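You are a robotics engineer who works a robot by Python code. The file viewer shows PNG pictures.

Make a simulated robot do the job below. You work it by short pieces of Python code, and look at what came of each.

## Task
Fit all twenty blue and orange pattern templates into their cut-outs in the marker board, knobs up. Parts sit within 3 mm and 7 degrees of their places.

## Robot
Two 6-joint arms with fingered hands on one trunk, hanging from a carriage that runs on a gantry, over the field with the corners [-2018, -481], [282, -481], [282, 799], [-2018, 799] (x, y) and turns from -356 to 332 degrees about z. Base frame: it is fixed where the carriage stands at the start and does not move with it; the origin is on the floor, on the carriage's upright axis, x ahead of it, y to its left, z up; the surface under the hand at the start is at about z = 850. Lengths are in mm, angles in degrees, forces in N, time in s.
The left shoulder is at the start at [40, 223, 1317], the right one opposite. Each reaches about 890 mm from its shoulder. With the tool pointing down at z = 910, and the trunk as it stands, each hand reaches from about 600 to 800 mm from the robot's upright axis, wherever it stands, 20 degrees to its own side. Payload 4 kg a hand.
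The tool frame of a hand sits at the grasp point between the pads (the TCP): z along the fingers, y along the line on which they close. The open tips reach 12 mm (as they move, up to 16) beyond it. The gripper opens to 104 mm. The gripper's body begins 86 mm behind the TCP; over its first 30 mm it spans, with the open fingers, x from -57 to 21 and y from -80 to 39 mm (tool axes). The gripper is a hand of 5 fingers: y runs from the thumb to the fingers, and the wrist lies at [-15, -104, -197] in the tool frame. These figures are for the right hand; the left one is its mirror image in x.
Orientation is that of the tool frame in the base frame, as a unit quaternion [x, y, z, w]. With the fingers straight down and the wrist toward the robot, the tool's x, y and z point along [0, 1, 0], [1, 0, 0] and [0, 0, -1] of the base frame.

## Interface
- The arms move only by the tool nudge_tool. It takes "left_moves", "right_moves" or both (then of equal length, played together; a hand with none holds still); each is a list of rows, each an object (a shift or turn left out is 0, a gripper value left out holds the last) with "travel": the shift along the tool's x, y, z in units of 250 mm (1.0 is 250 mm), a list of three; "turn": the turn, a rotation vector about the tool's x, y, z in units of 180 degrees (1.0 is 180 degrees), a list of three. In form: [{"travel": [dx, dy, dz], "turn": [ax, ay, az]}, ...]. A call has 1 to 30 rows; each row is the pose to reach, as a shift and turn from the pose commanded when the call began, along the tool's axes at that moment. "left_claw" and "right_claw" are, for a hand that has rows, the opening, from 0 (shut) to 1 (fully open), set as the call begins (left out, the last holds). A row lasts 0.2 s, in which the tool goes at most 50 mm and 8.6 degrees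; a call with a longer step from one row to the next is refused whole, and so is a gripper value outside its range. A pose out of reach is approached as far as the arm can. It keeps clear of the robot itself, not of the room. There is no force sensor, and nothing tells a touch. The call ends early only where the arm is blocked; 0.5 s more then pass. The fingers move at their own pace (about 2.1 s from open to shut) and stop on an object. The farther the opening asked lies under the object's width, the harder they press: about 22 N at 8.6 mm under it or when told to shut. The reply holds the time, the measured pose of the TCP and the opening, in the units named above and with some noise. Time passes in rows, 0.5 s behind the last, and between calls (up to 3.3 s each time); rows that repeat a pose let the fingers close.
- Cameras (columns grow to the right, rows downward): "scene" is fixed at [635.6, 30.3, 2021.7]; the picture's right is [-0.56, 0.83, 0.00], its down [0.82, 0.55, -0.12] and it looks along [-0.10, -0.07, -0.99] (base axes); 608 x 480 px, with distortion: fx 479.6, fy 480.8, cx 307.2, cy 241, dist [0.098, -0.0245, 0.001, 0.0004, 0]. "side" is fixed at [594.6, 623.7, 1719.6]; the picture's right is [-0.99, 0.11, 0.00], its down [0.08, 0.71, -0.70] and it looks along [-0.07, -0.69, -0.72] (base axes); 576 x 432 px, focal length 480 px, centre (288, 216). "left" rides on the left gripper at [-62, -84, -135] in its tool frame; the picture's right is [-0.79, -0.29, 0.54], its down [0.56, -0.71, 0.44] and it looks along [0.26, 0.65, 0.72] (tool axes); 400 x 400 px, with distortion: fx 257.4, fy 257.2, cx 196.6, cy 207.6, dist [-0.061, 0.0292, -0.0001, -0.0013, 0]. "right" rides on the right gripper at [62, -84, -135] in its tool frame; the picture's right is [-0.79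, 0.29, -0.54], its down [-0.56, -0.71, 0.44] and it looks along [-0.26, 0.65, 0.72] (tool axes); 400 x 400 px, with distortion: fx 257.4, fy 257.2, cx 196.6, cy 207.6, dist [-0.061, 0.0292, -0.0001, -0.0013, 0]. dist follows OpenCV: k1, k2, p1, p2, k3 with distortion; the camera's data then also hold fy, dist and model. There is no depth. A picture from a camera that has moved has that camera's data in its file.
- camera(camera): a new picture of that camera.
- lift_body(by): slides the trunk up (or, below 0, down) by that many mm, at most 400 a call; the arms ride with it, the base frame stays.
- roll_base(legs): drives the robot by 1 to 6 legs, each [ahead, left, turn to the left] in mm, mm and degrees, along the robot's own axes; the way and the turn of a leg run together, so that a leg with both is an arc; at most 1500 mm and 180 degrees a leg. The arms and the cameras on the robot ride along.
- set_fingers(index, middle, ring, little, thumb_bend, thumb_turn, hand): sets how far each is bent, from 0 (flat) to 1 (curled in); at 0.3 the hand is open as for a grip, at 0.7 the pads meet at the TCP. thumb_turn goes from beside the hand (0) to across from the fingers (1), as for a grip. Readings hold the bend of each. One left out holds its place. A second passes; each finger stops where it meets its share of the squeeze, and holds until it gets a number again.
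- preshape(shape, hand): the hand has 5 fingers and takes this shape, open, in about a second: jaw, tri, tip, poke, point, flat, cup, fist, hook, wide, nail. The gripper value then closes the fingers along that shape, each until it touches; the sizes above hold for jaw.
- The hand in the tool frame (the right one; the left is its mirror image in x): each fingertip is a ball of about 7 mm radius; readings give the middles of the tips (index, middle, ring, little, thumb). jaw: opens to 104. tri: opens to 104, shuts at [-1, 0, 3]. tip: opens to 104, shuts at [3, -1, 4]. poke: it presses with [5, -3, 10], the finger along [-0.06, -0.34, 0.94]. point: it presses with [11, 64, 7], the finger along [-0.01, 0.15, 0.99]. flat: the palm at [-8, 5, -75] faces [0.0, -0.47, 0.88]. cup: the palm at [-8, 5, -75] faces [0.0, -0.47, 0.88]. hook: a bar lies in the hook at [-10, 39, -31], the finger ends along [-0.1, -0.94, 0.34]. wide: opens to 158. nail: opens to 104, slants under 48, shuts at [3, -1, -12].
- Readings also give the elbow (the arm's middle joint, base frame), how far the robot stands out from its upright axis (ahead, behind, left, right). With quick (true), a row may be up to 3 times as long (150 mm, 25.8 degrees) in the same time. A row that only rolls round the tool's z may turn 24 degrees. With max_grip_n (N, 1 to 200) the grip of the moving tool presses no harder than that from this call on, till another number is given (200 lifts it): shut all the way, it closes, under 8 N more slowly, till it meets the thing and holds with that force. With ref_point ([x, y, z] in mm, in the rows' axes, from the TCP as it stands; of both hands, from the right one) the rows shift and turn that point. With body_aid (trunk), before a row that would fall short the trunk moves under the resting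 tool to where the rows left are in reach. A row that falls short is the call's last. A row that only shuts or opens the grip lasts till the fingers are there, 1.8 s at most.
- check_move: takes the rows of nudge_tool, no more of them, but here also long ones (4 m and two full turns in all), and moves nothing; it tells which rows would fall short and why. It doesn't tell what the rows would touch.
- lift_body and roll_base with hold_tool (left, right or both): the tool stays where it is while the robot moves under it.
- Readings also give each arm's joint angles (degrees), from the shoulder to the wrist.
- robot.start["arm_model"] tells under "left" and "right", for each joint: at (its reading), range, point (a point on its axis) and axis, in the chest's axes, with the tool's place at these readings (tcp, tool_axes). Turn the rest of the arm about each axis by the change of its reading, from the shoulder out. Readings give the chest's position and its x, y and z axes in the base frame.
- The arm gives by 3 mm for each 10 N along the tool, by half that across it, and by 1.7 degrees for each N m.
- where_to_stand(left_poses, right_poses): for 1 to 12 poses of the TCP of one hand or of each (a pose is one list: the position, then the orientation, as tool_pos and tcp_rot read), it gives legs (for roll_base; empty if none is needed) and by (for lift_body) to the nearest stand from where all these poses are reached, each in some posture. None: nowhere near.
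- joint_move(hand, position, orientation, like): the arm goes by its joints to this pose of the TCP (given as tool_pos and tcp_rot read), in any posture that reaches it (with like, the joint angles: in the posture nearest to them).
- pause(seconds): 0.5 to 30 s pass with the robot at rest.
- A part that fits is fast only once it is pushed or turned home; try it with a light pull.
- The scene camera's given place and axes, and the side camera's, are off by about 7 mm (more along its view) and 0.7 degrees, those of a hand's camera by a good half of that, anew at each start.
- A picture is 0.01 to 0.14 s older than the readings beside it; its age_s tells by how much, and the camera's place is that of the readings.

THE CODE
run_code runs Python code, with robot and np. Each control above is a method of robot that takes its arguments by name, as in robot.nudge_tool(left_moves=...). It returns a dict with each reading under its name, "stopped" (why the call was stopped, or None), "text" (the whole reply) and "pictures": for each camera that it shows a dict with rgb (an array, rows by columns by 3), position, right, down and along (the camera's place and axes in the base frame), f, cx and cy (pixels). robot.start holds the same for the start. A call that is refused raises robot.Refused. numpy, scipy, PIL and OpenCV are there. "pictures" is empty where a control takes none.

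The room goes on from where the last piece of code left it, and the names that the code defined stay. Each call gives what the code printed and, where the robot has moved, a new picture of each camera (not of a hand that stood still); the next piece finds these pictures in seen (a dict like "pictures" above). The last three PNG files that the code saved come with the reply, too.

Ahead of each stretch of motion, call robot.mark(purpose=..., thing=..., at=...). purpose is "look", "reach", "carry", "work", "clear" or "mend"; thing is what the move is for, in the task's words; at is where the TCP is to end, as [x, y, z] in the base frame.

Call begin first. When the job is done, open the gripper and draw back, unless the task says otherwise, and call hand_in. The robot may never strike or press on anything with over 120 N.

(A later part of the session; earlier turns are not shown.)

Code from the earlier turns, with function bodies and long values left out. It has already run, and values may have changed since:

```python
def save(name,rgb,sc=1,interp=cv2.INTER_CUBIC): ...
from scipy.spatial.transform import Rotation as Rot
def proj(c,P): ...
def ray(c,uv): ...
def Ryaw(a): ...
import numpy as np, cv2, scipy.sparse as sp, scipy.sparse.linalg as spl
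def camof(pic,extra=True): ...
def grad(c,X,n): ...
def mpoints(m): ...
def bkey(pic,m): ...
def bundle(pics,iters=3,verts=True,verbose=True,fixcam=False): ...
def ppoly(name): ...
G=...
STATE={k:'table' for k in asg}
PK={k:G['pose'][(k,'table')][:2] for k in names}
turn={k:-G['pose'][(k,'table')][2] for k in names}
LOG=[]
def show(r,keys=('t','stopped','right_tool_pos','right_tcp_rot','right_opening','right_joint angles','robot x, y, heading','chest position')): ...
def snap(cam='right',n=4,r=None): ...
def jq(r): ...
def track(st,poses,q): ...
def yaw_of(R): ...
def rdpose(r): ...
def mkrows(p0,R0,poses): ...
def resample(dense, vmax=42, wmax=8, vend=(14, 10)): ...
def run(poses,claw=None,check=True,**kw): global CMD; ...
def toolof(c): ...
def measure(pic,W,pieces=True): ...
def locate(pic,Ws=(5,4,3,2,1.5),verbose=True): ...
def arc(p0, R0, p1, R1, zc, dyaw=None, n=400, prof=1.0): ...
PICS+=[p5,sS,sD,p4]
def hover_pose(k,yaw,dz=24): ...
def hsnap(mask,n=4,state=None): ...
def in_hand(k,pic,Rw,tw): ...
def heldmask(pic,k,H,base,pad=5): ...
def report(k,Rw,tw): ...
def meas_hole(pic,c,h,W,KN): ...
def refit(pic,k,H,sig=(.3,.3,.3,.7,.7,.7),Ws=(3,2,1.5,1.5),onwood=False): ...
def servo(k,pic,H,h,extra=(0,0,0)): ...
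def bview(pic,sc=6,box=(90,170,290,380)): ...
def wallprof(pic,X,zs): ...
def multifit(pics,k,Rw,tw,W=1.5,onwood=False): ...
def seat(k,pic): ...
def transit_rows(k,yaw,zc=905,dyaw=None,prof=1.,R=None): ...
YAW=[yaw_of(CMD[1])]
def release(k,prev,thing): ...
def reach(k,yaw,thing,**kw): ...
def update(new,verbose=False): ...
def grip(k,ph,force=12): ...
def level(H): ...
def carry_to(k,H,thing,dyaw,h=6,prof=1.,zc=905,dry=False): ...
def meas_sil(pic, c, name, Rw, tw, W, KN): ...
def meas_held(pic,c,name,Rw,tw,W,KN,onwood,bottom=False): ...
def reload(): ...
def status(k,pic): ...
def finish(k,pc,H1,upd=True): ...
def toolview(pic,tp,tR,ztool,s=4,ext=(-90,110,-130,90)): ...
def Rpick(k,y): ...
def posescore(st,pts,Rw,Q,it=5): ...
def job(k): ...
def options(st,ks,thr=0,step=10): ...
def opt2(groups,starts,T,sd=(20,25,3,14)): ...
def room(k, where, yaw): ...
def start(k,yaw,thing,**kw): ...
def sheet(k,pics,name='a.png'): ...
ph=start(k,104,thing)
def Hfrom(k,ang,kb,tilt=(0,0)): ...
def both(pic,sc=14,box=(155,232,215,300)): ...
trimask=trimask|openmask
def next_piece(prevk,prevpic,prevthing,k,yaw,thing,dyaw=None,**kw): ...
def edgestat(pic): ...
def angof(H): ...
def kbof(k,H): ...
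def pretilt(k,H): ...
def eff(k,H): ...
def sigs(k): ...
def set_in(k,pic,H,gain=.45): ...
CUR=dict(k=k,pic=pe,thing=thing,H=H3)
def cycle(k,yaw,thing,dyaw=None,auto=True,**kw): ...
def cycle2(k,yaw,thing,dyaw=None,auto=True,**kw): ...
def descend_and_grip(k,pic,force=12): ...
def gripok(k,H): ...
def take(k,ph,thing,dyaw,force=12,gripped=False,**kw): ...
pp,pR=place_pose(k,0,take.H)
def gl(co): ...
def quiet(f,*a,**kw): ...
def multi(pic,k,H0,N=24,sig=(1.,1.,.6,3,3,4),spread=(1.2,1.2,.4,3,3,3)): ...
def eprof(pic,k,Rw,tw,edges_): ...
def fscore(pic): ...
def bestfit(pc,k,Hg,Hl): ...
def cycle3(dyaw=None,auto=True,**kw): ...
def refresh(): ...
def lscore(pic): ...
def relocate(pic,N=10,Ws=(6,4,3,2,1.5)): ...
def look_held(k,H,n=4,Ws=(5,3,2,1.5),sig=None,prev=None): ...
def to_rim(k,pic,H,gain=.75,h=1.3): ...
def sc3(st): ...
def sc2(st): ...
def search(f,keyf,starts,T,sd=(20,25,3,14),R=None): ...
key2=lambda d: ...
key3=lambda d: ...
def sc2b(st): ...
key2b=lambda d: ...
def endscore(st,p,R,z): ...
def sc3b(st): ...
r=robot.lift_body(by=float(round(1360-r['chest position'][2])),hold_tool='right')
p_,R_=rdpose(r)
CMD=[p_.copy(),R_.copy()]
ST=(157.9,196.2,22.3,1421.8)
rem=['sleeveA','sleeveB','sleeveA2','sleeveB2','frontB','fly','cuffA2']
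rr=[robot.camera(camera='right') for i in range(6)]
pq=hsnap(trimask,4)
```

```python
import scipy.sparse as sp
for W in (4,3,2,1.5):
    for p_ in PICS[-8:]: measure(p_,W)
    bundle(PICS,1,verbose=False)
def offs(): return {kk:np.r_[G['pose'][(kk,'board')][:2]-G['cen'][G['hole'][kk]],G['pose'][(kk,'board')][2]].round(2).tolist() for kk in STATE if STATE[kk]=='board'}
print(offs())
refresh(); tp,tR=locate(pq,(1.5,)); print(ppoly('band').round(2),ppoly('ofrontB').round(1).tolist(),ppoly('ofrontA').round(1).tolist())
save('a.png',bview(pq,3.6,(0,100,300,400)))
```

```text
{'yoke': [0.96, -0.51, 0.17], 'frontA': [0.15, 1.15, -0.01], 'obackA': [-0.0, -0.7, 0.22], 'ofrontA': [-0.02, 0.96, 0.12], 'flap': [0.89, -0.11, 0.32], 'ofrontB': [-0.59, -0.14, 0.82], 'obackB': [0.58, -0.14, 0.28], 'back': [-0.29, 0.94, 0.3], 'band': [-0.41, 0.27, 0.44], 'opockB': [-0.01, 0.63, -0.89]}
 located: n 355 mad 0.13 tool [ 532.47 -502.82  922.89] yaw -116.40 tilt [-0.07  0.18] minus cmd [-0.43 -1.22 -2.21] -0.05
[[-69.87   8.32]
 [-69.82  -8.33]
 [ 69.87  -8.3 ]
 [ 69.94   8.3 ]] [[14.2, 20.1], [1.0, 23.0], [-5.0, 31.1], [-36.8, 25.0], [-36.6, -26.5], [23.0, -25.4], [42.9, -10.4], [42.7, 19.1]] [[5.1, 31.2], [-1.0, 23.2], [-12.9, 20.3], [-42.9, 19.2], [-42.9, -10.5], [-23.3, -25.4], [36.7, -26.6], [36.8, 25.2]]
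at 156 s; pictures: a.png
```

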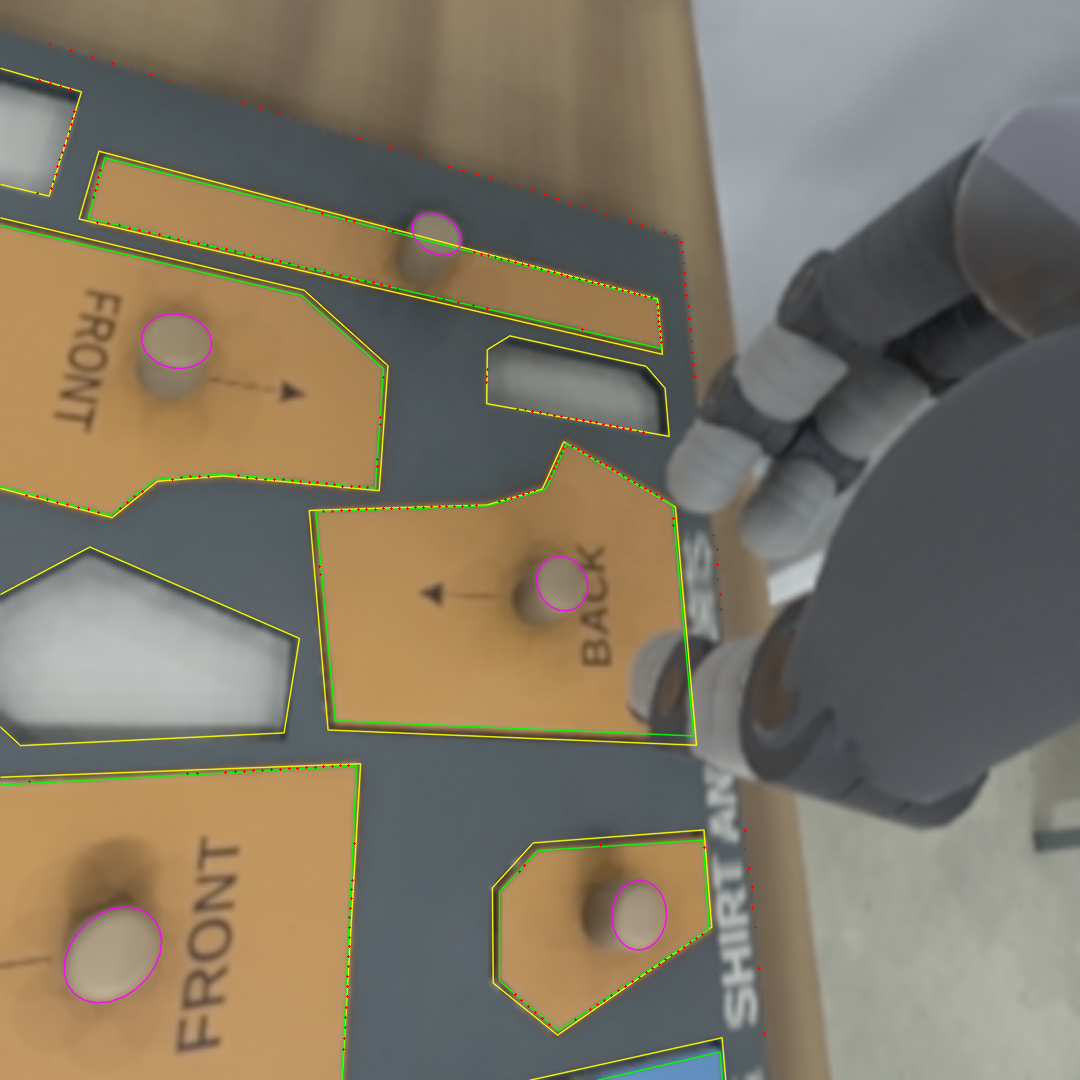

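```python
for kk in ['opockA','opockB','cuffA','cuffB','collar','stand','pocket','fly','sleeveA','sleeveB','frontB','frontA']: print(kk, G['cen'][G['hole'][kk]].round(2), ppoly(kk).round(1).tolist())
for i,p_ in enumerate(PICS):
    for m in p_['ms']:
        if m['name'] in('opock1','opockA'):
            c=camof(p_); X,_,_,_=mpoints(m); u_,g_=grad(c,X,m['n']); e_=((u_-m['u'])*m['n']).sum(1)+G['bias'][bkey(p_,m)][m['far'].astype(int)]
            print(i,p_['cam'],m['name'],{int(e):(int((m['I']==e).sum()),int(m['far'][m['I']==e].mean()>.5),round(float(np.median(e_[m['I']==e])),2)) for e in np.unique(m['I'])})
```

```text
opockA [ 615.98 -498.62] [[-25.6, -4.0], [10.8, -18.2], [22.6, -8.3], [22.5, 6.4], [14.3, 13.7], [-24.6, 11.8]]
opockB [ 525.7  -449.91] [[-24.6, 4.7], [-24.8, -13.0], [14.9, -13.1], [22.9, -6.2], [22.7, 8.9], [10.8, 18.4]]
cuffA [ 721.81 -606.93] [[-19.8, 9.6], [-24.7, 4.9], [-24.9, -9.1], [25.1, -9.0], [24.7, 4.6], [19.8, 9.6]]
cuffB [ 525.82 -572.37] [[-24.8, 9.0], [-24.8, -4.4], [-19.9, -9.5], [19.5, -9.5], [24.8, -4.6], [24.7, 9.0]]
collar [ 712.87 -552.8 ] [[19.3, 8.5], [-20.0, 8.5], [-45.8, 11.5], [-38.0, -10.1], [37.8, -10.1], [45.8, 11.5]]
stand [ 711.66 -580.5 ] [[20.1, 6.2], [-20.2, 6.2], [-42.7, 9.3], [-46.6, 2.5], [-42.0, -4.4], [-19.6, -8.4], [20.0, -8.4], [41.9, -4.5], [46.8, 2.4], [42.9, 9.1]]
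pocket [ 663.58 -607.17] [[-14.6, -13.8], [11.1, -13.8], [18.0, -0.3], [11.2, 13.8], [-14.6, 13.9]]
fly [ 641.04 -414.15] [[-18.8, 9.2], [-21.9, 0.9], [-13.3, -8.6], [19.6, -8.9], [19.5, 7.2]]
sleeveA [ 701.1  -499.11] [[-50.1, 22.9], [-50.1, -22.8], [29.6, -37.8], [34.7, -28.6], [45.6, -16.7], [50.4, 0.1], [45.2, 17.4], [34.4, 28.7], [29.5, 37.7]]
sleeveB [ 663.5 -355.1] [[-29.5, 37.7], [-34.6, 28.7], [-45.5, 17.0], [-50.4, 0.2], [-45.7, -16.6], [-34.6, -28.7], [-29.5, -37.8], [50.1, -22.8], [50.2, 22.9]]
frontB [ 679.4  -287.18] [[-48.0, 25.9], [-49.5, 16.2], [-55.4, 8.9], [-66.4, 6.1], [-56.4, -19.7], [-34.7, -17.7], [-22.5, -20.6], [-16.2, -27.7], [53.4, -27.7], [53.4, 25.9]]
frontA [ 554.28 -395.25] [[-53.4, 25.8], [-53.4, -27.7], [16.2, -27.7], [22.1, -20.8], [34.5, -17.7], [56.3, -19.7], [66.2, 6.1], [55.4, 8.9], [49.4, 16.0], [48.3, 25.9]]
0 scene opock1 {0: (7, 1, 0.03), 1: (2, 1, 0.06), 2: (2, 1, -0.19), 3: (2, 0, -0.0), 4: (7, 0, -0.22), 5: (3, 1, -0.14)}
0 scene opockA {0: (2, 0, 0.13), 1: (2, 0, 0.14), 2: (1, 0, 0.1), 5: (1, 0, 0.25)}
1 side opock1 {0: (6, 1, -0.02), 1: (2, 1, -0.07), 2: (2, 1, -0.25), 3: (2, 0, 0.04), 4: (6, 0, -0.11), 5: (2, 0, 0.05)}
1 side opockA {0: (8, 0, -0.04), 1: (2, 0, 0.22), 3: (2, 0, 0.06), 4: (1, 0, -0.42), 5: (3, 0, -0.01)}
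2 right opock1 {0: (10, 1, -0.13), 1: (4, 1, 0.14), 2: (3, 1, -0.09), 3: (1, 1, 0.04), 4: (11, 0, -0.32), 5: (4, 0, 0.0)}
3 left opockA {0: (8, 0, -0.03), 1: (3, 0, 0.0), 3: (2, 0, -0.09), 5: (1, 0, 0.03)}
4 right opock1 {0: (10, 1, -0.15), 1: (4, 1, 0.06), 2: (3, 1, 0.01), 3: (2, 1, 0.1), 4: (11, 0, -0.19), 5: (4, 0, -0.0)}
5 right opockA {0: (7, 0, -0.11), 1: (2, 0, -0.02), 2: (2, 0, 0.17), 4: (2, 0, 0.14)}
6 scene opock1 {0: (7, 1, 0.17), 1: (2, 1, 0.19), 2: (2, 1, -0.17), 3: (2, 0, 0.06), 4: (7, 0, -0.21), 5: (3, 1, -0.1)}
6 scene opockA {0: (2, 0, 0.19), 1: (2, 0, 0.14), 5: (1, 0, 0.25)}
7 side opockA {0: (8, 0, -0.05), 1: (2, 0, 0.22), 3: (2, 0, 0.05), 4: (1, 0, -0.42), 5: (3, 0, -0.0)}
9 scene opock1 {0: (7, 1, 0.04), 1: (2, 1, 0.07), 2: (2, 1, -0.19), 3: (2, 0, 0.0), 4: (7, 0, -0.23), 5: (3, 1, -0.15)}
9 scene opockA {0: (1, 0, 0.21), 1: (2, 0, 0.14), 2: (1, 0, 0.1), 5: (1, 0, 0.26)}
12 scene opockA {0: (2, 0, 0.14), 1: (2, 0, 0.14), 5: (1, 0, 0.28)}
13 side opock1 {0: (1, 1, 0.01), 1: (2, 1, 0.01), 2: (2, 1, -0.23), 3: (2, 0, 0.07), 4: (2, 0, -0.13)}
13 side opockA {0: (8, 0, -0.06), 1: (2, 0, 0.23), 3: (2, 0, 0.08), 4: (1, 0, -0.43), 5: (3, 0, -0.0)}
19 right opock1 {0: (9, 0, 0.02)}
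20 right opock1 {0: (6, 0, -0.01)}
27 right opockA {2: (2, 0, -0.05), 3: (2, 0, -0.21)}
28 right opock1 {1: (6, 0, -0.11), 2: (4, 0, -0.05), 3: (1, 0, 0.01)}
29 right opock1 {1: (5, 0, -0.14), 2: (4, 0, -0.09), 3: (1, 0, -0.02)}
30 right opockA {0: (4, 0, -0.26), 1: (3, 0, 0.03), 2: (3, 0, 0.12), 3: (2, 0, 0.06), 4: (3, 0, -0.06)}
31 right opock1 {1: (1, 0, -0.14), 2: (5, 0, -0.04), 3: (1, 0, -0.19)}
33 right opockA {1: (3, 0, -0.04), 2: (3, 0, -0.02), 3: (2, 0, -0.1), 4: (4, 0, 0.07)}
35 right opock1 {0: (19, 0, -0.18), 3: (2, 0, 0.12)}
37 right opock1 {0: (8, 0, -0.11), 2: (4, 0, 0.28), 3: (2, 0, -0.17)}
38 right opock1 {0: (4, 0, -0.03), 2: (4, 0, 0.07), 3: (4, 0, -0.06), 4: (1, 0, 0.35)}
40 right opock1 {0: (19, 0, 0.11), 1: (3, 0, -0.11), 3: (1, 0, 2.25), 4: (8, 0, 1.85)}
41 right opock1 {0: (19, 0, 0.08), 1: (7, 0, -0.0), 4: (8, 0, 1.64)}
at 156 s; pictures: none, as the robot has not moved
```

```python
def resid(p_,m):
    c=camof(p_); X,_,_,_=mpoints(m); u_,g_=grad(c,X,m['n']); return ((u_-m['u'])*m['n']).sum(1)+G['bias'][bkey(p_,m)][m['far'].astype(int)]
def drop(p_,name,edge):
    for m in p_['ms']:
        if m['name']==name:
            ok=m['I']!=edge
            for kk,v in list(m.items()):
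                if isinstance(v,np.ndarray) and len(v)==len(ok): m[kk]=v[ok]
    p_['ms']=[m for m in p_['ms'] if len(m['I'])>0]
def diag(hole,thr=0.5):
    out={}
    for i,p_ in enumerate(PICS):
        for m in p_['ms']:
            if (m['kind']=='hole' and m['name']==hole) or (m['kind']!='hole' and G['hole'].get(m['name'])==hole):
                e_=resid(p_,m)
                for e in np.unique(m['I']):
                    g=m['I']==e
                    if g.sum()>2: out.setdefault(int(e),[]).append((i,p_['cam'][:2]+m['kind'][0],int(g.sum()),round(float(np.median(e_[g])),2)))
    return out
for h in ['opock1','fly','cuff1','cuff2','collar','stand','pocket','sleeve1','sleeve2','front1']:
    D=diag(h); print(h,{e:[a for a in v if abs(a[3])>.45] for e,v in D.items() if any(abs(a[3])>.45 for a in v)})
print(diag('fly')[4])
```

```text
opock1 {4: [(40, 'rih', 8, 1.85), (41, 'rih', 8, 1.64)]}
fly {2: [(25, 'rip', 6, -0.94), (26, 'rip', 5, -0.85)], 4: [(4, 'rih', 7, 1.28), (27, 'rip', 5, 0.56), (38, 'rih', 3, 1.77)], 1: [(27, 'rip', 5, -0.7)]}
cuff1 {}
cuff2 {2: [(20, 'rip', 4, 0.53)], 4: [(40, 'rih', 4, 0.6), (41, 'rih', 4, 0.64)]}
collar {}
stand {9: [(18, 'rip', 3, 0.56)]}
pocket {2: [(44, 'rih', 4, 0.8)]}
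sleeve1 {}
sleeve2 {5: [(42, 'rip', 5, -0.46)]}
front1 {}
[(0, 'sch', 7, -0.27), (0, 'scp', 4, -0.2), (1, 'sih', 6, -0.08), (2, 'rih', 5, 0.14), (2, 'rip', 4, -0.03), (4, 'rih', 7, 1.28), (4, 'rip', 4, -0.02), (5, 'rip', 4, -0.03), (6, 'sch', 7, -0.25), (6, 'scp', 4, -0.19), (9, 'sch', 7, -0.27), (9, 'scp', 4, -0.18), (11, 'rih', 4, 0.15), (12, 'sch', 7, -0.27), (12, 'scp', 4, -0.18), (13, 'sih', 6, -0.08), (16, 'rih', 10, -0.28), (17, 'rih', 8, -0.09), (25, 'rip', 18, -0.06), (26, 'rip', 20, -0.12), (27, 'rip', 5, 0.56), (31, 'rih', 5, 0.2), (32, 'rih', 10, 0.17), (38, 'rih', 3, 1.77)]
at 156 s; pictures: none, as the robot has not moved
```

```python
for i,h,e in [(40,'opock1',4),(41,'opock1',4),(40,'opock1',3),(38,'fly',4),(40,'cuff2',4),(41,'cuff2',4),(44,'pocket',2)]: drop(PICS[i],h,e)
for m in PICS[4]['ms']:
    if m['name']=='fly' and m['kind']=='hole':
        ok=m['I']!=4
        for kk,v in list(m.items()):
            if isinstance(v,np.ndarray) and len(v)==len(ok): m[kk]=v[ok]
bundle(PICS,4,verbose=False); refresh()
for kk in ['opockA','fly','cuffB']: print(kk, G['cen'][G['hole'][kk]].round(2), ppoly(kk).round(1).tolist())
print(diag('fly'))
tp,tR=toolof(camof(pq)); print(tp,yaw_of(tR),turn['fly'])
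CMD=[tp.copy(),Ryaw(yaw_of(tR))]; YAW[0]=yaw_of(tR)
k='fly'; hp,hR=hover_pose(k,-40); dz=52
ps=resample(arc(*CMD,hp+[0,0,dz],hR,925,-40-YAW[0]),vend=(10,12)); sc,Q=track(ST,ps,jq(LOG[-1])); print(len(ps),sc.round(0),Q[-1].round(0))
print(robot.check_move(right_moves=mkrows(*CMD,ps))['text'][:600]); print(room(k,'table',-40),room(k,'board',-40+turn[k]))
```

```text
opockA [ 615.71 -498.38] [[-25.3, -4.3], [11.0, -18.5], [22.8, -8.5], [22.8, 6.1], [15.0, 13.2], [-24.4, 12.9]]
fly [ 641.06 -414.1 ] [[-18.9, 9.1], [-21.9, 0.9], [-13.4, -8.6], [19.6, -8.9], [19.5, 7.3]]
cuffB [ 525.88 -572.38] [[-24.8, 9.0], [-24.9, -4.4], [-19.9, -9.5], [19.5, -9.6], [24.8, -4.7], [24.8, 9.0]]
{2: [(0, 'sch', 6, -0.02), (1, 'sih', 5, 0.09), (2, 'rih', 9, -0.06), (4, 'rih', 9, -0.01), (6, 'sch', 6, 0.06), (9, 'sch', 6, -0.01), (12, 'sch', 6, -0.01), (13, 'sih', 5, 0.07), (25, 'rip', 6, -0.9), (26, 'rip', 5, -0.84), (31, 'rih', 12, 0.03), (32, 'rih', 10, 0.08)], 3: [(0, 'sch', 3, -0.07), (2, 'rih', 5, 0.01), (4, 'rih', 5, -0.02), (6, 'sch', 3, -0.02), (9, 'sch', 3, -0.07), (12, 'sch', 3, -0.08), (25, 'rip', 9, 0.09), (26, 'rip', 10, -0.01), (28, 'rih', 3, 0.31), (29, 'rih', 3, 0.03), (37, 'rih', 7, -0.07), (38, 'rih', 7, -0.05)], 4: [(0, 'sch', 7, -0.25), (0, 'scp', 4, -0.2), (1, 'sih', 6, -0.08), (2, 'rih', 5, 0.15), (2, 'rip', 4, -0.03), (4, 'rip', 4, -0.02), (5, 'rip', 4, -0.03), (6, 'sch', 7, -0.23), (6, 'scp', 4, -0.19), (9, 'sch', 7, -0.26), (9, 'scp', 4, -0.18), (11, 'rih', 4, 0.13), (12, 'sch', 7, -0.25), (12, 'scp', 4, -0.18), (13, 'sih', 6, -0.08), (16, 'rih', 10, -0.26), (17, 'rih', 8, -0.09), (25, 'rip', 18, -0.06), (26, 'rip', 20, -0.12), (27, 'rip', 5, 0.56), (31, 'rih', 5, 0.36), (32, 'rih', 10, 0.34)], 1: [(2, 'rih', 3, 0.07), (4, 'rih', 3, 0.07), (16, 'rih', 5, -0.08), (17, 'rih',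 4, -0.03), (27, 'rip', 5, -0.69), (37, 'rih', 6, 0.18), (38, 'rih', 6, 0.05)], 0: [(25, 'rip', 4, 0.19), (26, 'rip', 4, -0.05), (27, 'rip', 3, -0.23)]}
[ 532.45752789 -502.87262412  922.88367952] -116.40531709352675 -62.944327857068515
12 [-99. -99.  12.  22.  31.  34.  34.  33.  32.  31.  30.  29.] [  3.  40.  79.   7. -65.  64.]
every row is in reach
right fingertips at the last pose, as now bent (base frame): [[830.0, -234.0, 941.0], [819.0, -247.0, 941.0], [788.0, -242.0, 1001.0], [776.0, -253.0, 1007.0], [796.0, -215.0, 942.0]]
60.5 1.4
at 156 s; pictures: scene, side
```

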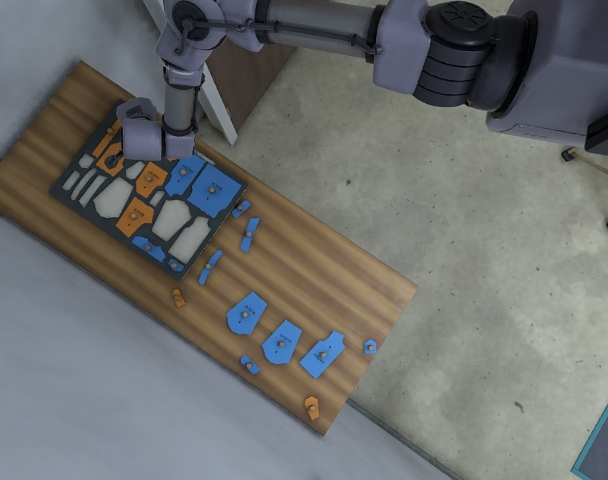

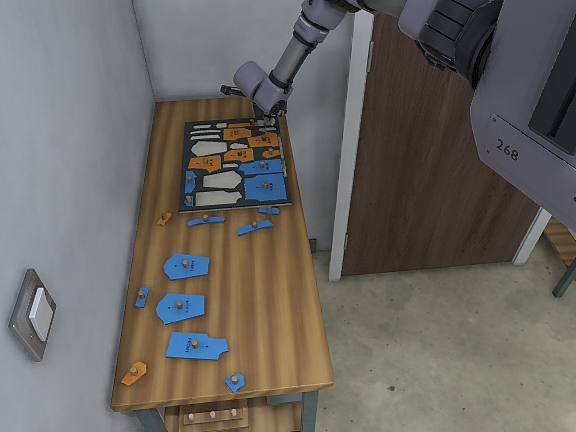

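```python
print([(y,room('fly','board',y)) for y in range(-110,-40,10)])
ims=[]
for i in (25,27,2,31):
    p_=PICS[i]; c=camof(p_); X=np.r_[PK['fly'],G['zt']+5] if i!=31 else np.r_[G['cen']['fly'],G['zt']+10]; u_=proj(c,X).astype(int); hw=38 if i!=2 else 19
    x0=int(np.clip(u_[0]-hw,0,400-2*hw)); y0=int(np.clip(u_[1]-hw,0,400-2*hw)); print(i,u_)
    ims.append(cv2.resize(bview(p_,380/hw,(x0,y0,x0+2*hw,y0+2*hw)),(760,760)))
save('a.png',np.vstack([np.hstack(ims[:2]),np.hstack(ims[2:])]))
```

```text
[(-110, -0.2), (-100, 2.5), (-90, 7.2), (-80, 12.5), (-70, 17.7), (-60, 22.0), (-50, 22.0)]
25 [154 181]
27 [264 340]
2 [110  97]
31 [154 382]
at 156 s; pictures: a.png
```

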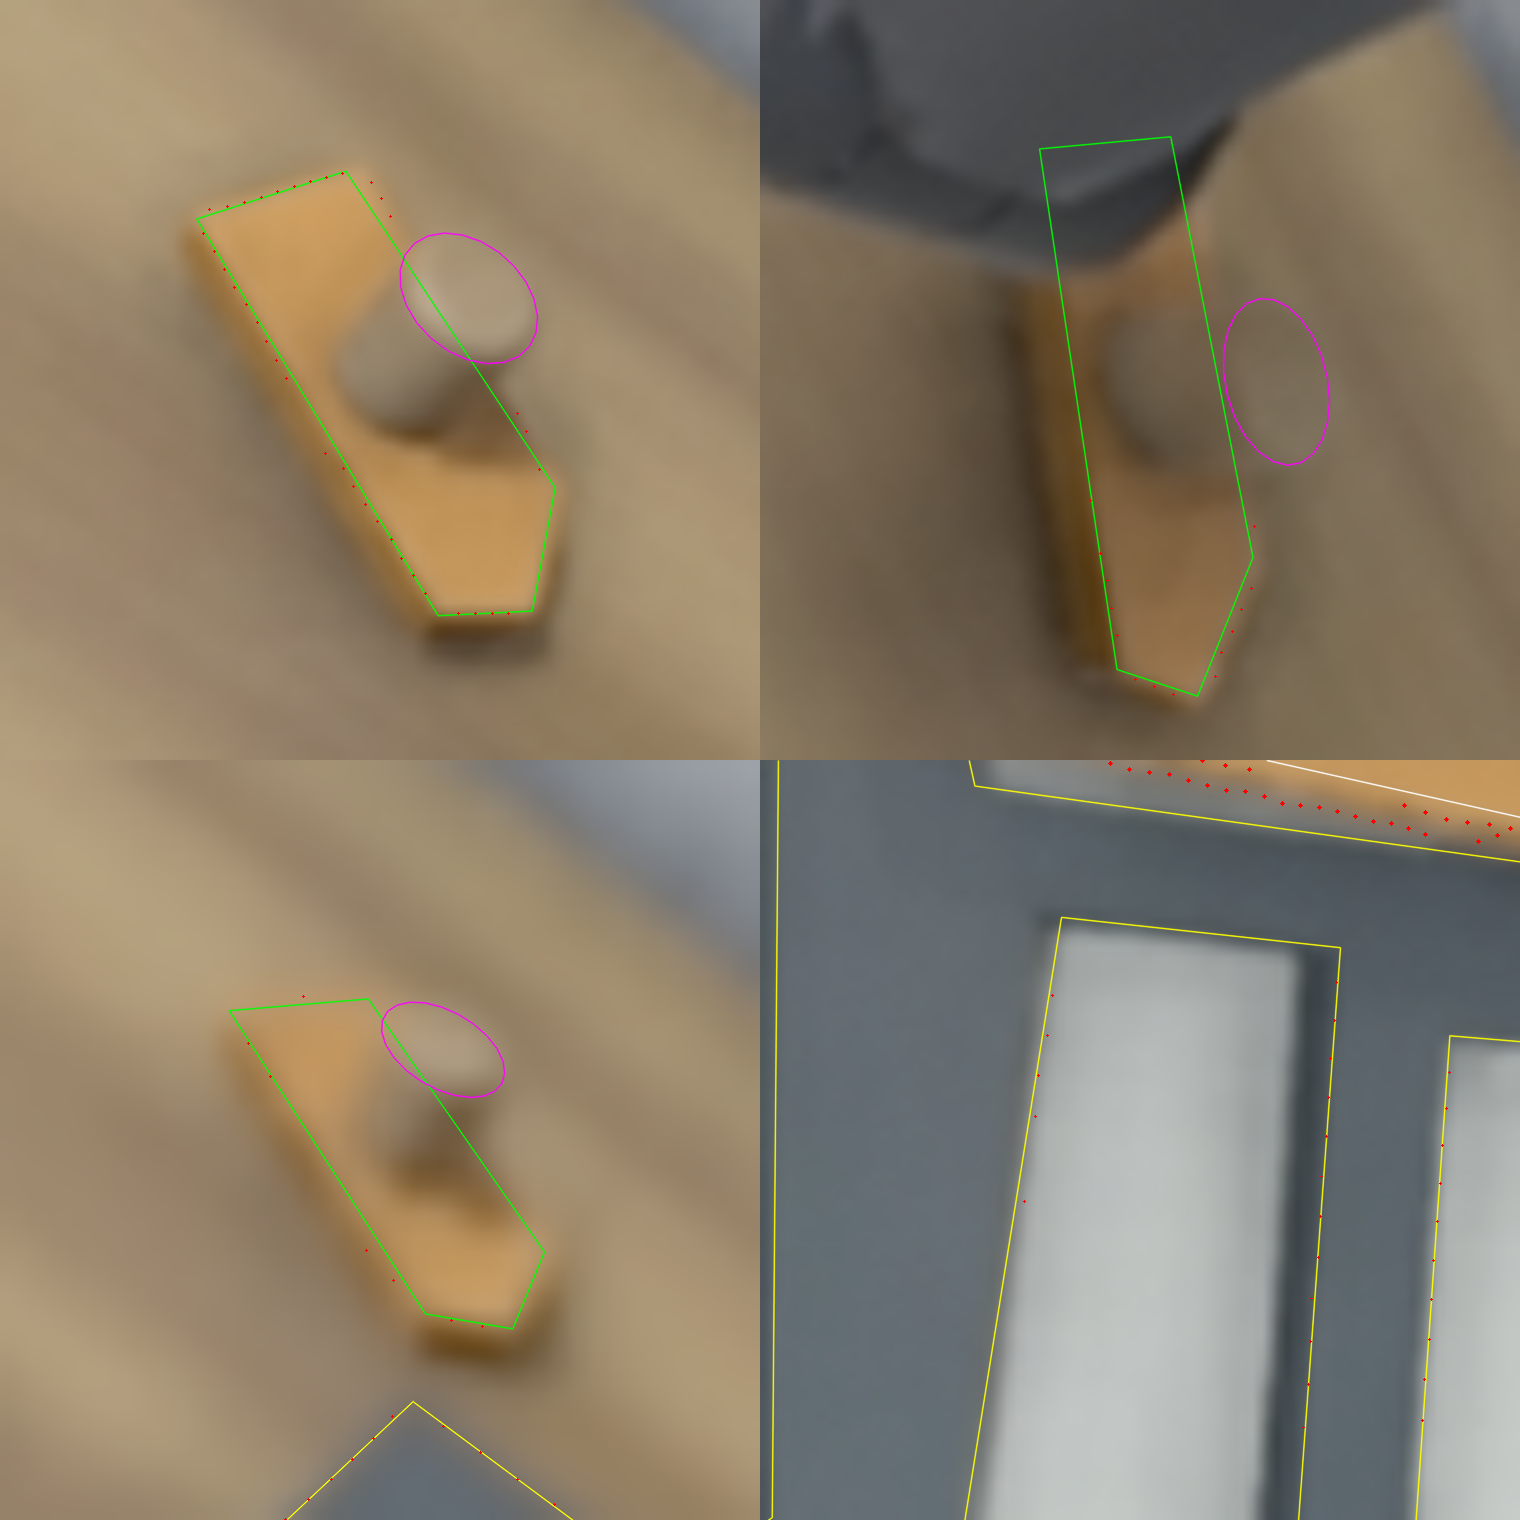

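```python
G['H']['fly'][4][1]+=1.7
def drophole(p_,name,edge):
    for m in p_['ms']:
        if m['name']==name and m['kind']=='hole':
            ok=m['I']!=edge
            for kk,v in list(m.items()):
                if isinstance(v,np.ndarray) and len(v)==len(ok): m[kk]=v[ok]
    p_['ms']=[m for m in p_['ms'] if len(m['I'])>0]
for it in range(3):
    for i in (25,26,27): measure(PICS[i],2 if it<2 else 1.5)
    for i,p_ in enumerate(PICS):
        if p_['cam']=='right' and i not in (16,17): drophole(p_,'fly',4)
    bundle(PICS,2,verbose=False)
refresh(); print(G['cen']['fly'].round(2), ppoly('fly').round(1).tolist(), G['pose'][('fly','table')].round(2)); print(diag('fly'))
```

```text
[ 641.37 -413.8 ] [[-19.5, 8.6], [-22.2, 0.5], [-13.6, -9.0], [19.3, -9.2], [19.1, 8.5]] [ 809.26 -229.5    60.69]
{2: [(0, 'sch', 6, -0.0), (1, 'sih', 5, 0.1), (2, 'rih', 9, -0.04), (4, 'rih', 9, 0.01), (6, 'sch', 6, 0.08), (9, 'sch', 6, 0.01), (12, 'sch', 6, 0.01), (13, 'sih', 5, 0.08), (25, 'rip', 5, -0.22), (26, 'rip', 5, -0.25), (31, 'rih', 12, -0.03), (32, 'rih', 10, 0.02)], 3: [(0, 'sch', 3, -0.07), (2, 'rih', 5, -0.0), (4, 'rih', 5, -0.01), (6, 'sch', 3, -0.01), (9, 'sch', 3, -0.08), (12, 'sch', 3, -0.08), (25, 'rip', 10, 0.02), (26, 'rip', 10, 0.02), (28, 'rih', 3, 0.29), (29, 'rih', 3, 0.04), (37, 'rih', 7, -0.07), (38, 'rih', 7, -0.04)], 4: [(0, 'sch', 7, 0.04), (0, 'scp', 4, -0.18), (1, 'sih', 6, 0.06), (2, 'rip', 4, -0.02), (4, 'rip', 4, -0.0), (5, 'rip', 4, -0.01), (6, 'sch', 7, 0.03), (6, 'scp', 4, -0.16), (9, 'sch', 7, 0.04), (9, 'scp', 4, -0.16), (12, 'sch', 7, 0.03), (12, 'scp', 4, -0.16), (13, 'sih', 6, 0.07), (16, 'rih', 10, 0.02), (17, 'rih', 8, 0.07), (25, 'rip', 19, 0.04), (26, 'rip', 20, -0.11), (27, 'rip', 6, 0.41)], 1: [(2, 'rih', 3, 0.06), (4, 'rih', 3, 0.08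), (16, 'rih', 5, -0.08), (17, 'rih', 4, -0.01), (27, 'rip', 5, -0.59), (37, 'rih', 6, 0.18), (38, 'rih', 6, 0.04)], 0: [(25, 'rip', 4, 0.17), (26, 'rip', 4, -0.08), (27, 'rip', 3, -0.25)]}
at 156 s; pictures: none, as the robot has not moved
```

```python
k='fly'; yw=-12; hp,hR=hover_pose(k,yw); dz=52
ps=resample(arc(*CMD,hp+[0,0,dz],hR,925,yw-YAW[0]),vend=(10,12)); sc,Q=track(ST,ps,jq(LOG[-1])); print(len(ps),sc.round(0),Q[-1].round(0))
ST2=ST[:3]+(ST[3]-dz,); pp=np.r_[G['cen']['fly'],885]; sc2_,Q2=track(ST2,resample(arc(hp-[0,0,24],hR,pp,Ryaw(yw+turn[k]),905)),Q[-1]); print(sc2_.round(0)); assert sc2_.min()>5
robot.mark(purpose='reach',thing='orange fly template',at=[float(a) for a in hp-[0,0,24]])
run(ps); YAW[0]=yw
z0=LOG[-1]['chest position'][2]; r=robot.lift_body(by=-float(dz)); show(r); z1=r['chest position'][2]
CMD[0]=CMD[0]+[0,0,-dz]; ST=ST[:3]+(z1,); print(z0,z1,rdpose(r)[0]-CMD[0],Rot.from_matrix(rdpose(r)[1]@CMD[1].T).as_rotvec(degrees=True))
ph=hsnap(trimask); ph['sig']=np.array([2.]*3+[.003]*3); locate(ph,(8,6,4,3,2,1.5)); save('a.png',bview(ph,3.6,(0,0,400,400)))
```

```text
15 [-99. -99. -99. -99.   8.  17.  24.  29.  35.  35.  34.  33.  32.  31.
  31.] [ -4.  48.  82.  27. -49.  38.]
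[ 31.  33.  34.  35.  35.  27. -99. -99. -99. -99. -99.]
Traceback (most recent call last):
  File "code131", line 3, in <module>
    ST2=ST[:3]+(ST[3]-dz,); pp=np.r_[G['cen']['fly'],885]; sc2_,Q2=track(ST2,resample(arc(hp-[0,0,24],hR,pp,Ryaw(yw+turn[k]),905)),Q[-1]); print(sc2_.round(0)); assert sc2_.min()>5
                                                                                                                                                                        ^^^^^^^^^^^^
AssertionError
at 156 s; pictures: none, as the robot has not moved
```

```python
for prof in (1,1.3,1.6,2):
    ps=transit_rows(k,yw,zc=915,prof=prof); sc,Q=track(ST,ps,jq(LOG[-1])); print(prof,len(ps),sc.round(0).tolist(),Q[:4,0].round(0),robot.check_move(right_moves=mkrows(*CMD,ps))['text'][:150].split('\n')[0])
sc2_,Q2=track(ST,resample(arc(hp-[0,0,24],hR,pp,Ryaw(yw+turn[k]),905)),Q[-1]); print(sc2_.round(0),Q2[-1].round(0))
```

```text
1 16 [5.0, 5.0, 9.0, 14.0, 19.0, 24.0, 29.0, 34.0, 33.0, 33.0, 32.0, 31.0, 30.0, 29.0, 27.0, 26.0] [-61. -61. -57. -52.] every row is in reach
1.3 16 [10.0, 16.0, 23.0, 28.0, 33.0, 33.0, 33.0, 33.0, 32.0, 32.0, 31.0, 31.0, 30.0, 29.0, 27.0, 26.0] [-56. -50. -43. -38.] every row is in reach
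1.6 17 [11.0, 19.0, 27.0, 31.0, 32.0, 32.0, 32.0, 32.0, 32.0, 32.0, 31.0, 31.0, 30.0, 29.0, 29.0, 27.0, 26.0] [-55. -47. -39. -32.] every row is in reach
2 17 [12.0, 22.0, 30.0, 30.0, 30.0, 31.0, 31.0, 31.0, 31.0, 31.0, 30.0, 30.0, 30.0, 29.0, 29.0, 27.0, 26.0] [-54. -44. -34. -26.] every row is in reach
[25. 28. 29. 30. 30. 31. 31. 31. 31. 30. 28.] [-31.  57.  77.  19. -56. 109.]
at 156 s; pictures: scene, side
```

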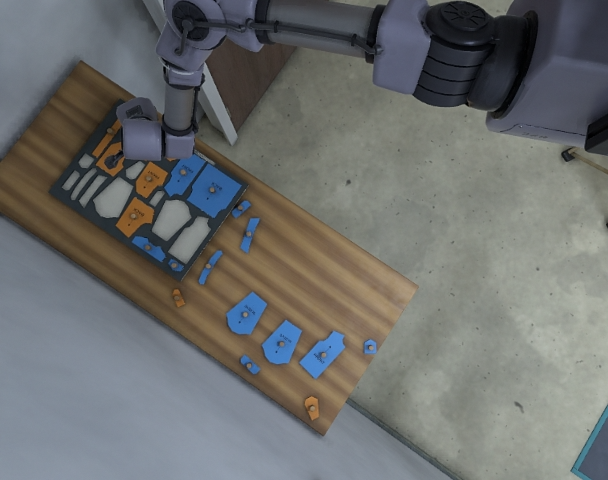

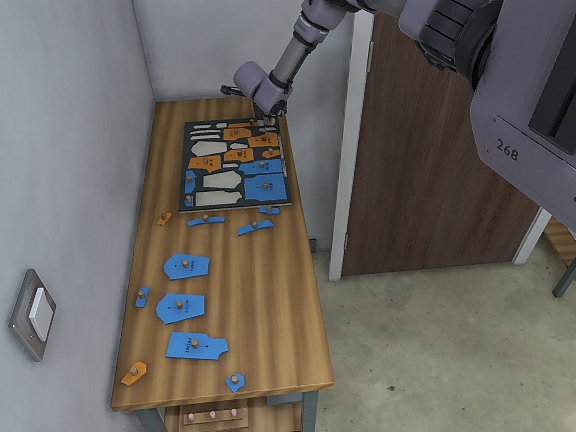

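```python
ph=start(k,yw,'orange fly template',zc=915,prof=1.3); CUR.update(k=k,thing='orange fly template',ph=ph); print(lscore(ph)); save('a.png',bview(ph,3.6,(0,0,400,400)))
```

```text
room 48.9 16.7
path margin 10
t 159.5 rows 16 tcp [ 810.6 -224.7  893.5] yaw -12.0 err [0.5 1.7 1.1] [-0.11  0.5  -0.02] open 25.3 stopped None
 located: n 207 mad 0.20 tool [ 810.3  -226.04  891.91] yaw -12.08 tilt [0.15 0.03] minus cmd [ 0.17  0.37 -0.54] -0.08
(177.03257935205892, 206)
at 159 s; pictures: scene, right, side, a.png
```

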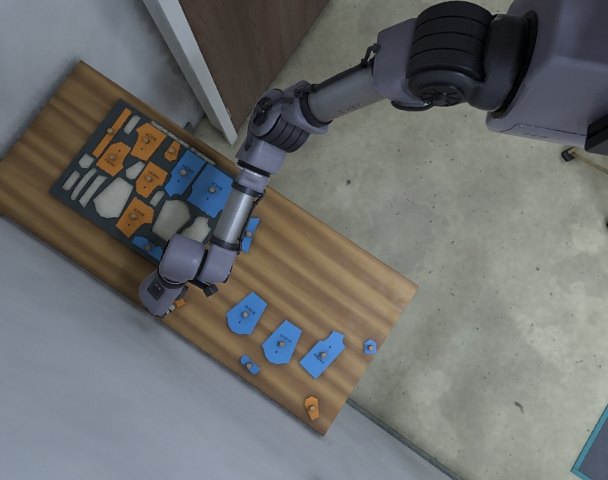

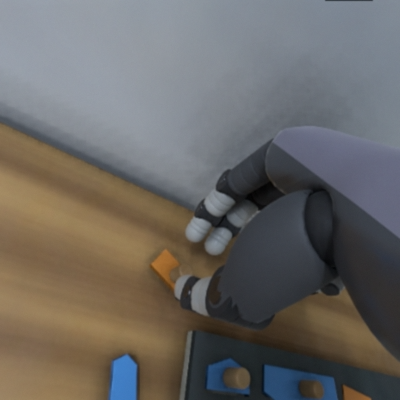

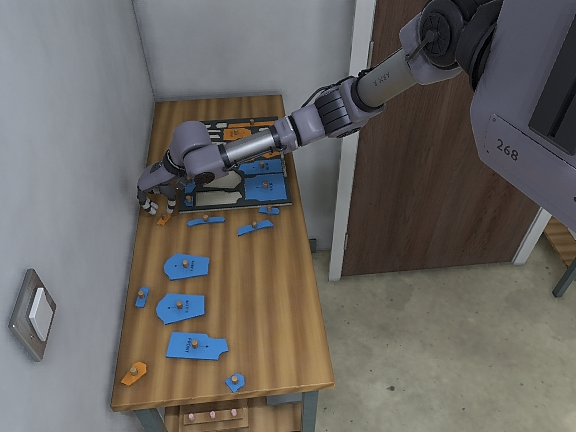

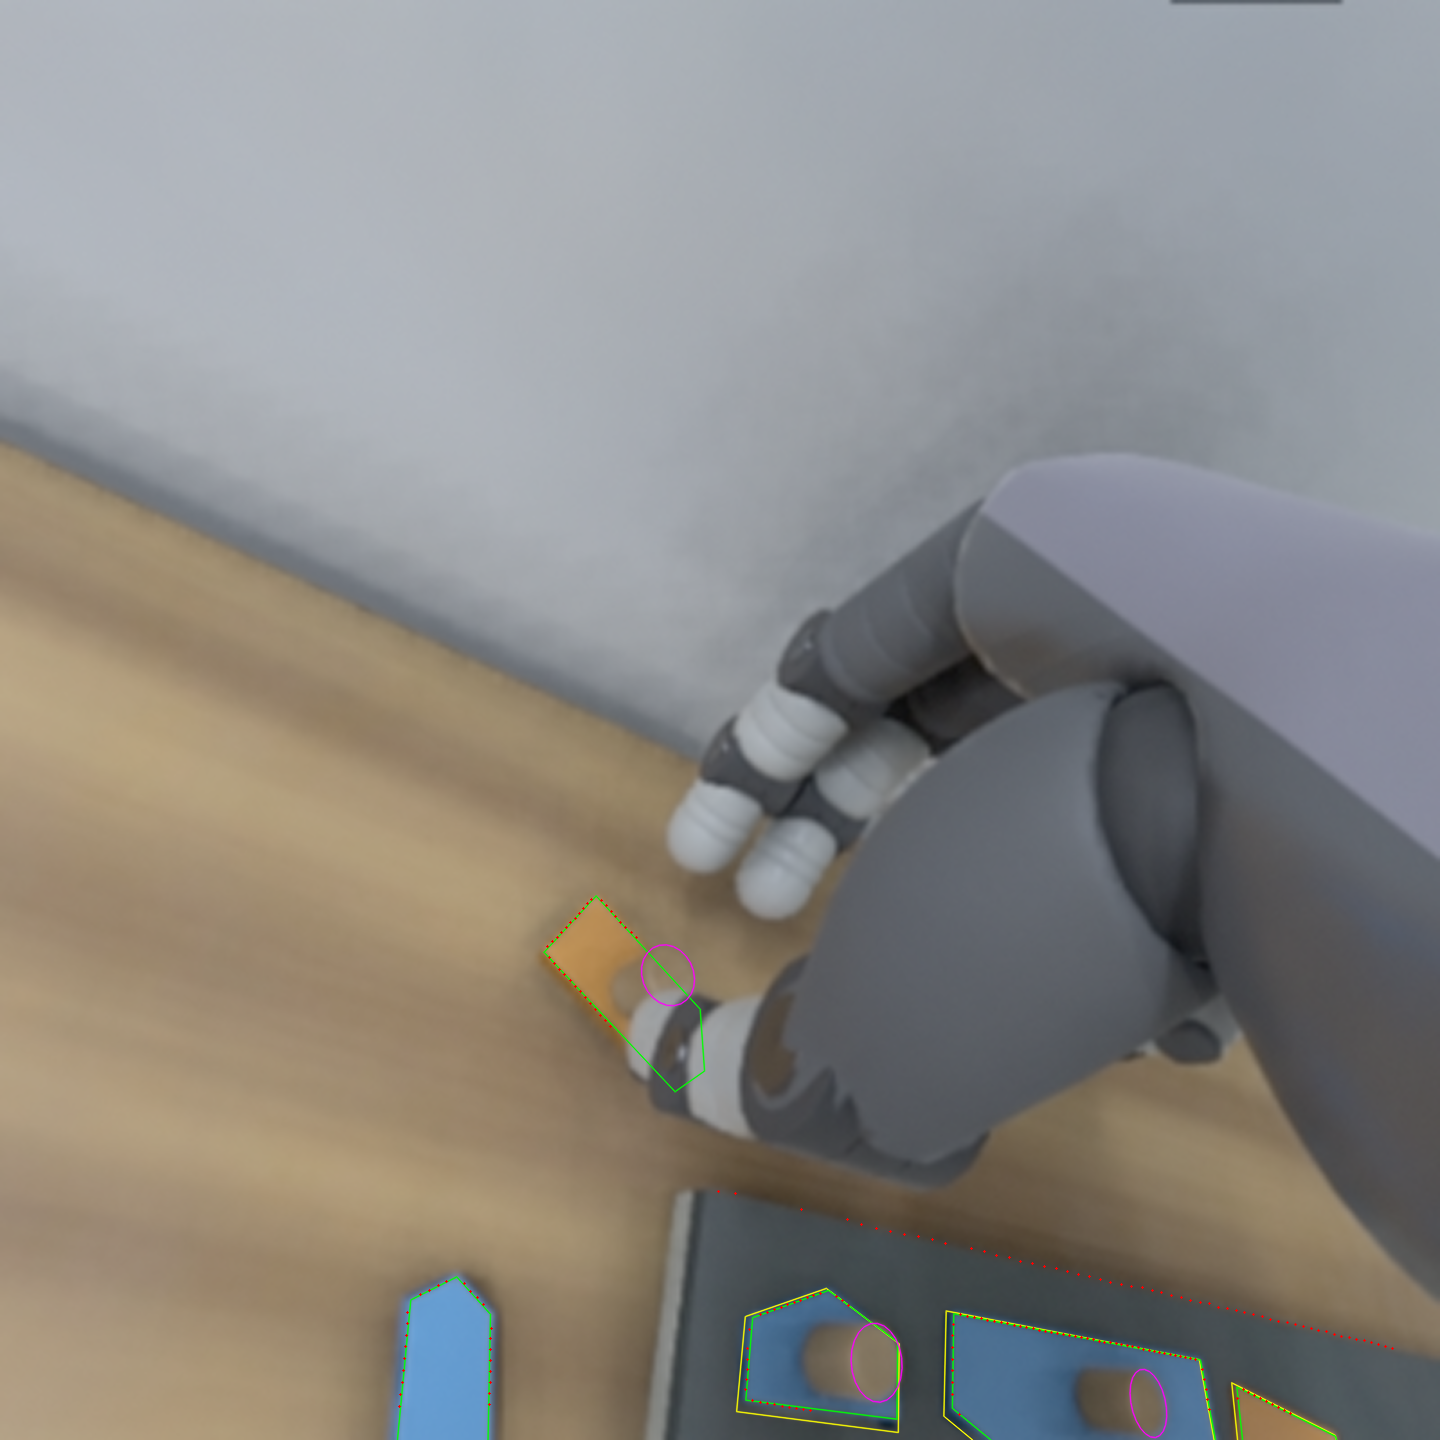

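```python
c=camof(ph)
for u_ in [(2,444),(350,603),(680,758)]:
    d=ray(c,(np.array([u_],float)+.5)/3.6-.5)[0]; print((c['position']+d*(G['zt']-c['position'][2])/d[2]).round(1))
cycle3(auto=False); pc=CUR['pic']; save('b.png',both(pc,12,(135,225,200,295)))
```

```text
[873.2 -81.1 851. ]
[ 873.7 -149.4  851. ]
[ 873.  -234.1  851. ]
t 160.4 rows 3 tcp [ 809.6 -224.9  868.3] yaw -12.2 err [-0.5  1.8 -0.5] [-0.04  0.41 -0.18] open 25.3 stopped None
t 162.5 rows 2 tcp [ 809.6 -225.2  868.7] yaw -12.2 err [-0.5  1.5 -0.1] [-0.04  0.41 -0.18] open 4.6 stopped None
[[5.9, 4.7, 3.2], [-9.8, 6.6, 4.6], [-0.3, -11.8, 1.7]]
 located: n 154 mad 0.13 tool [ 810.22 -226.14  867.99] yaw -12.13 tilt [ 0.06 -0.05] minus cmd [ 0.16  0.51 -0.76] -0.13
 piece fly n 9 mad 0.40 moved [ 0.39  0.7  -0.  ] [ 0.01 -0.01 -2.92] sd [1.46 0.54 0.25] [0.7  0.7  4.87]
 knob base in tool [-2.74  0.02 12.01] tilt in tool [ 0.02 -0.08] turn in tool 69.83
rows 11 margins [24, 27, 29, 30, 30, 31, 31, 31, 31, 30, 28] end [-30.  55.  77.  13. -56. 108.] yaw -69.8
t 165.2 rows 11 tcp [ 645.6 -412.7  883.8] yaw -69.8 err [ 0.4 -0.1 -0.4] [ 0.05  0.34 -0.01] open 4.9 stopped None
[[6.0, 4.1, 2.9], [-10.2, 8.3, 4.5], [-0.3, -11.8, 1.7]]
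 located: n 609 mad 0.15 tool [ 645.43 -413.5   884.53] yaw -70.01 tilt [-0.28  2.63] minus cmd [ 0.22 -0.93  0.31] -0.20
 piece fly n 17 mad 0.25 moved [ 0.33  0.12 -0.04] [ 0.07 -0.03 -5.91] sd [0.21 0.37 0.29] [0.97 0.9  1.35]
 knob base in tool [-3.59 -0.77 12.19] tilt in tool [-0.57  2.77] turn in tool 63.93
 off [ 0.5  -0.74] turn -6.11 worst corner 3.11 underside over floor 10.54..10.68
   cand 14.8 18 [-3.59 -0.83 12.19] [-0.62  2.8 ] 63.29
   cand 14.7 21 [-3.56 -0.72 12.13] [0.44 1.78] 63.62
   cand 12.0 18 [-3.72 -0.66 12.16] [-0.59  2.64] 64.86
   cand 8.0 20 [-3.35 -0.18 12.08] [-0.04  1.28] 67.3
 knob base in tool [-3.59 -0.83 12.19] tilt in tool [-0.62  2.8 ] turn in tool 63.29
 off [ 0.43 -0.74] turn -6.73 worst corner 3.31 underside over floor 10.48..10.59
   {3: [0.1, (0, 5, 0.06), (1, 1, 0.03)], 4: [4.5, (0, 1, -0.61), (1, 11, -0.1)]}
at 165 s; pictures: scene, right, side, a.png, b.png
```

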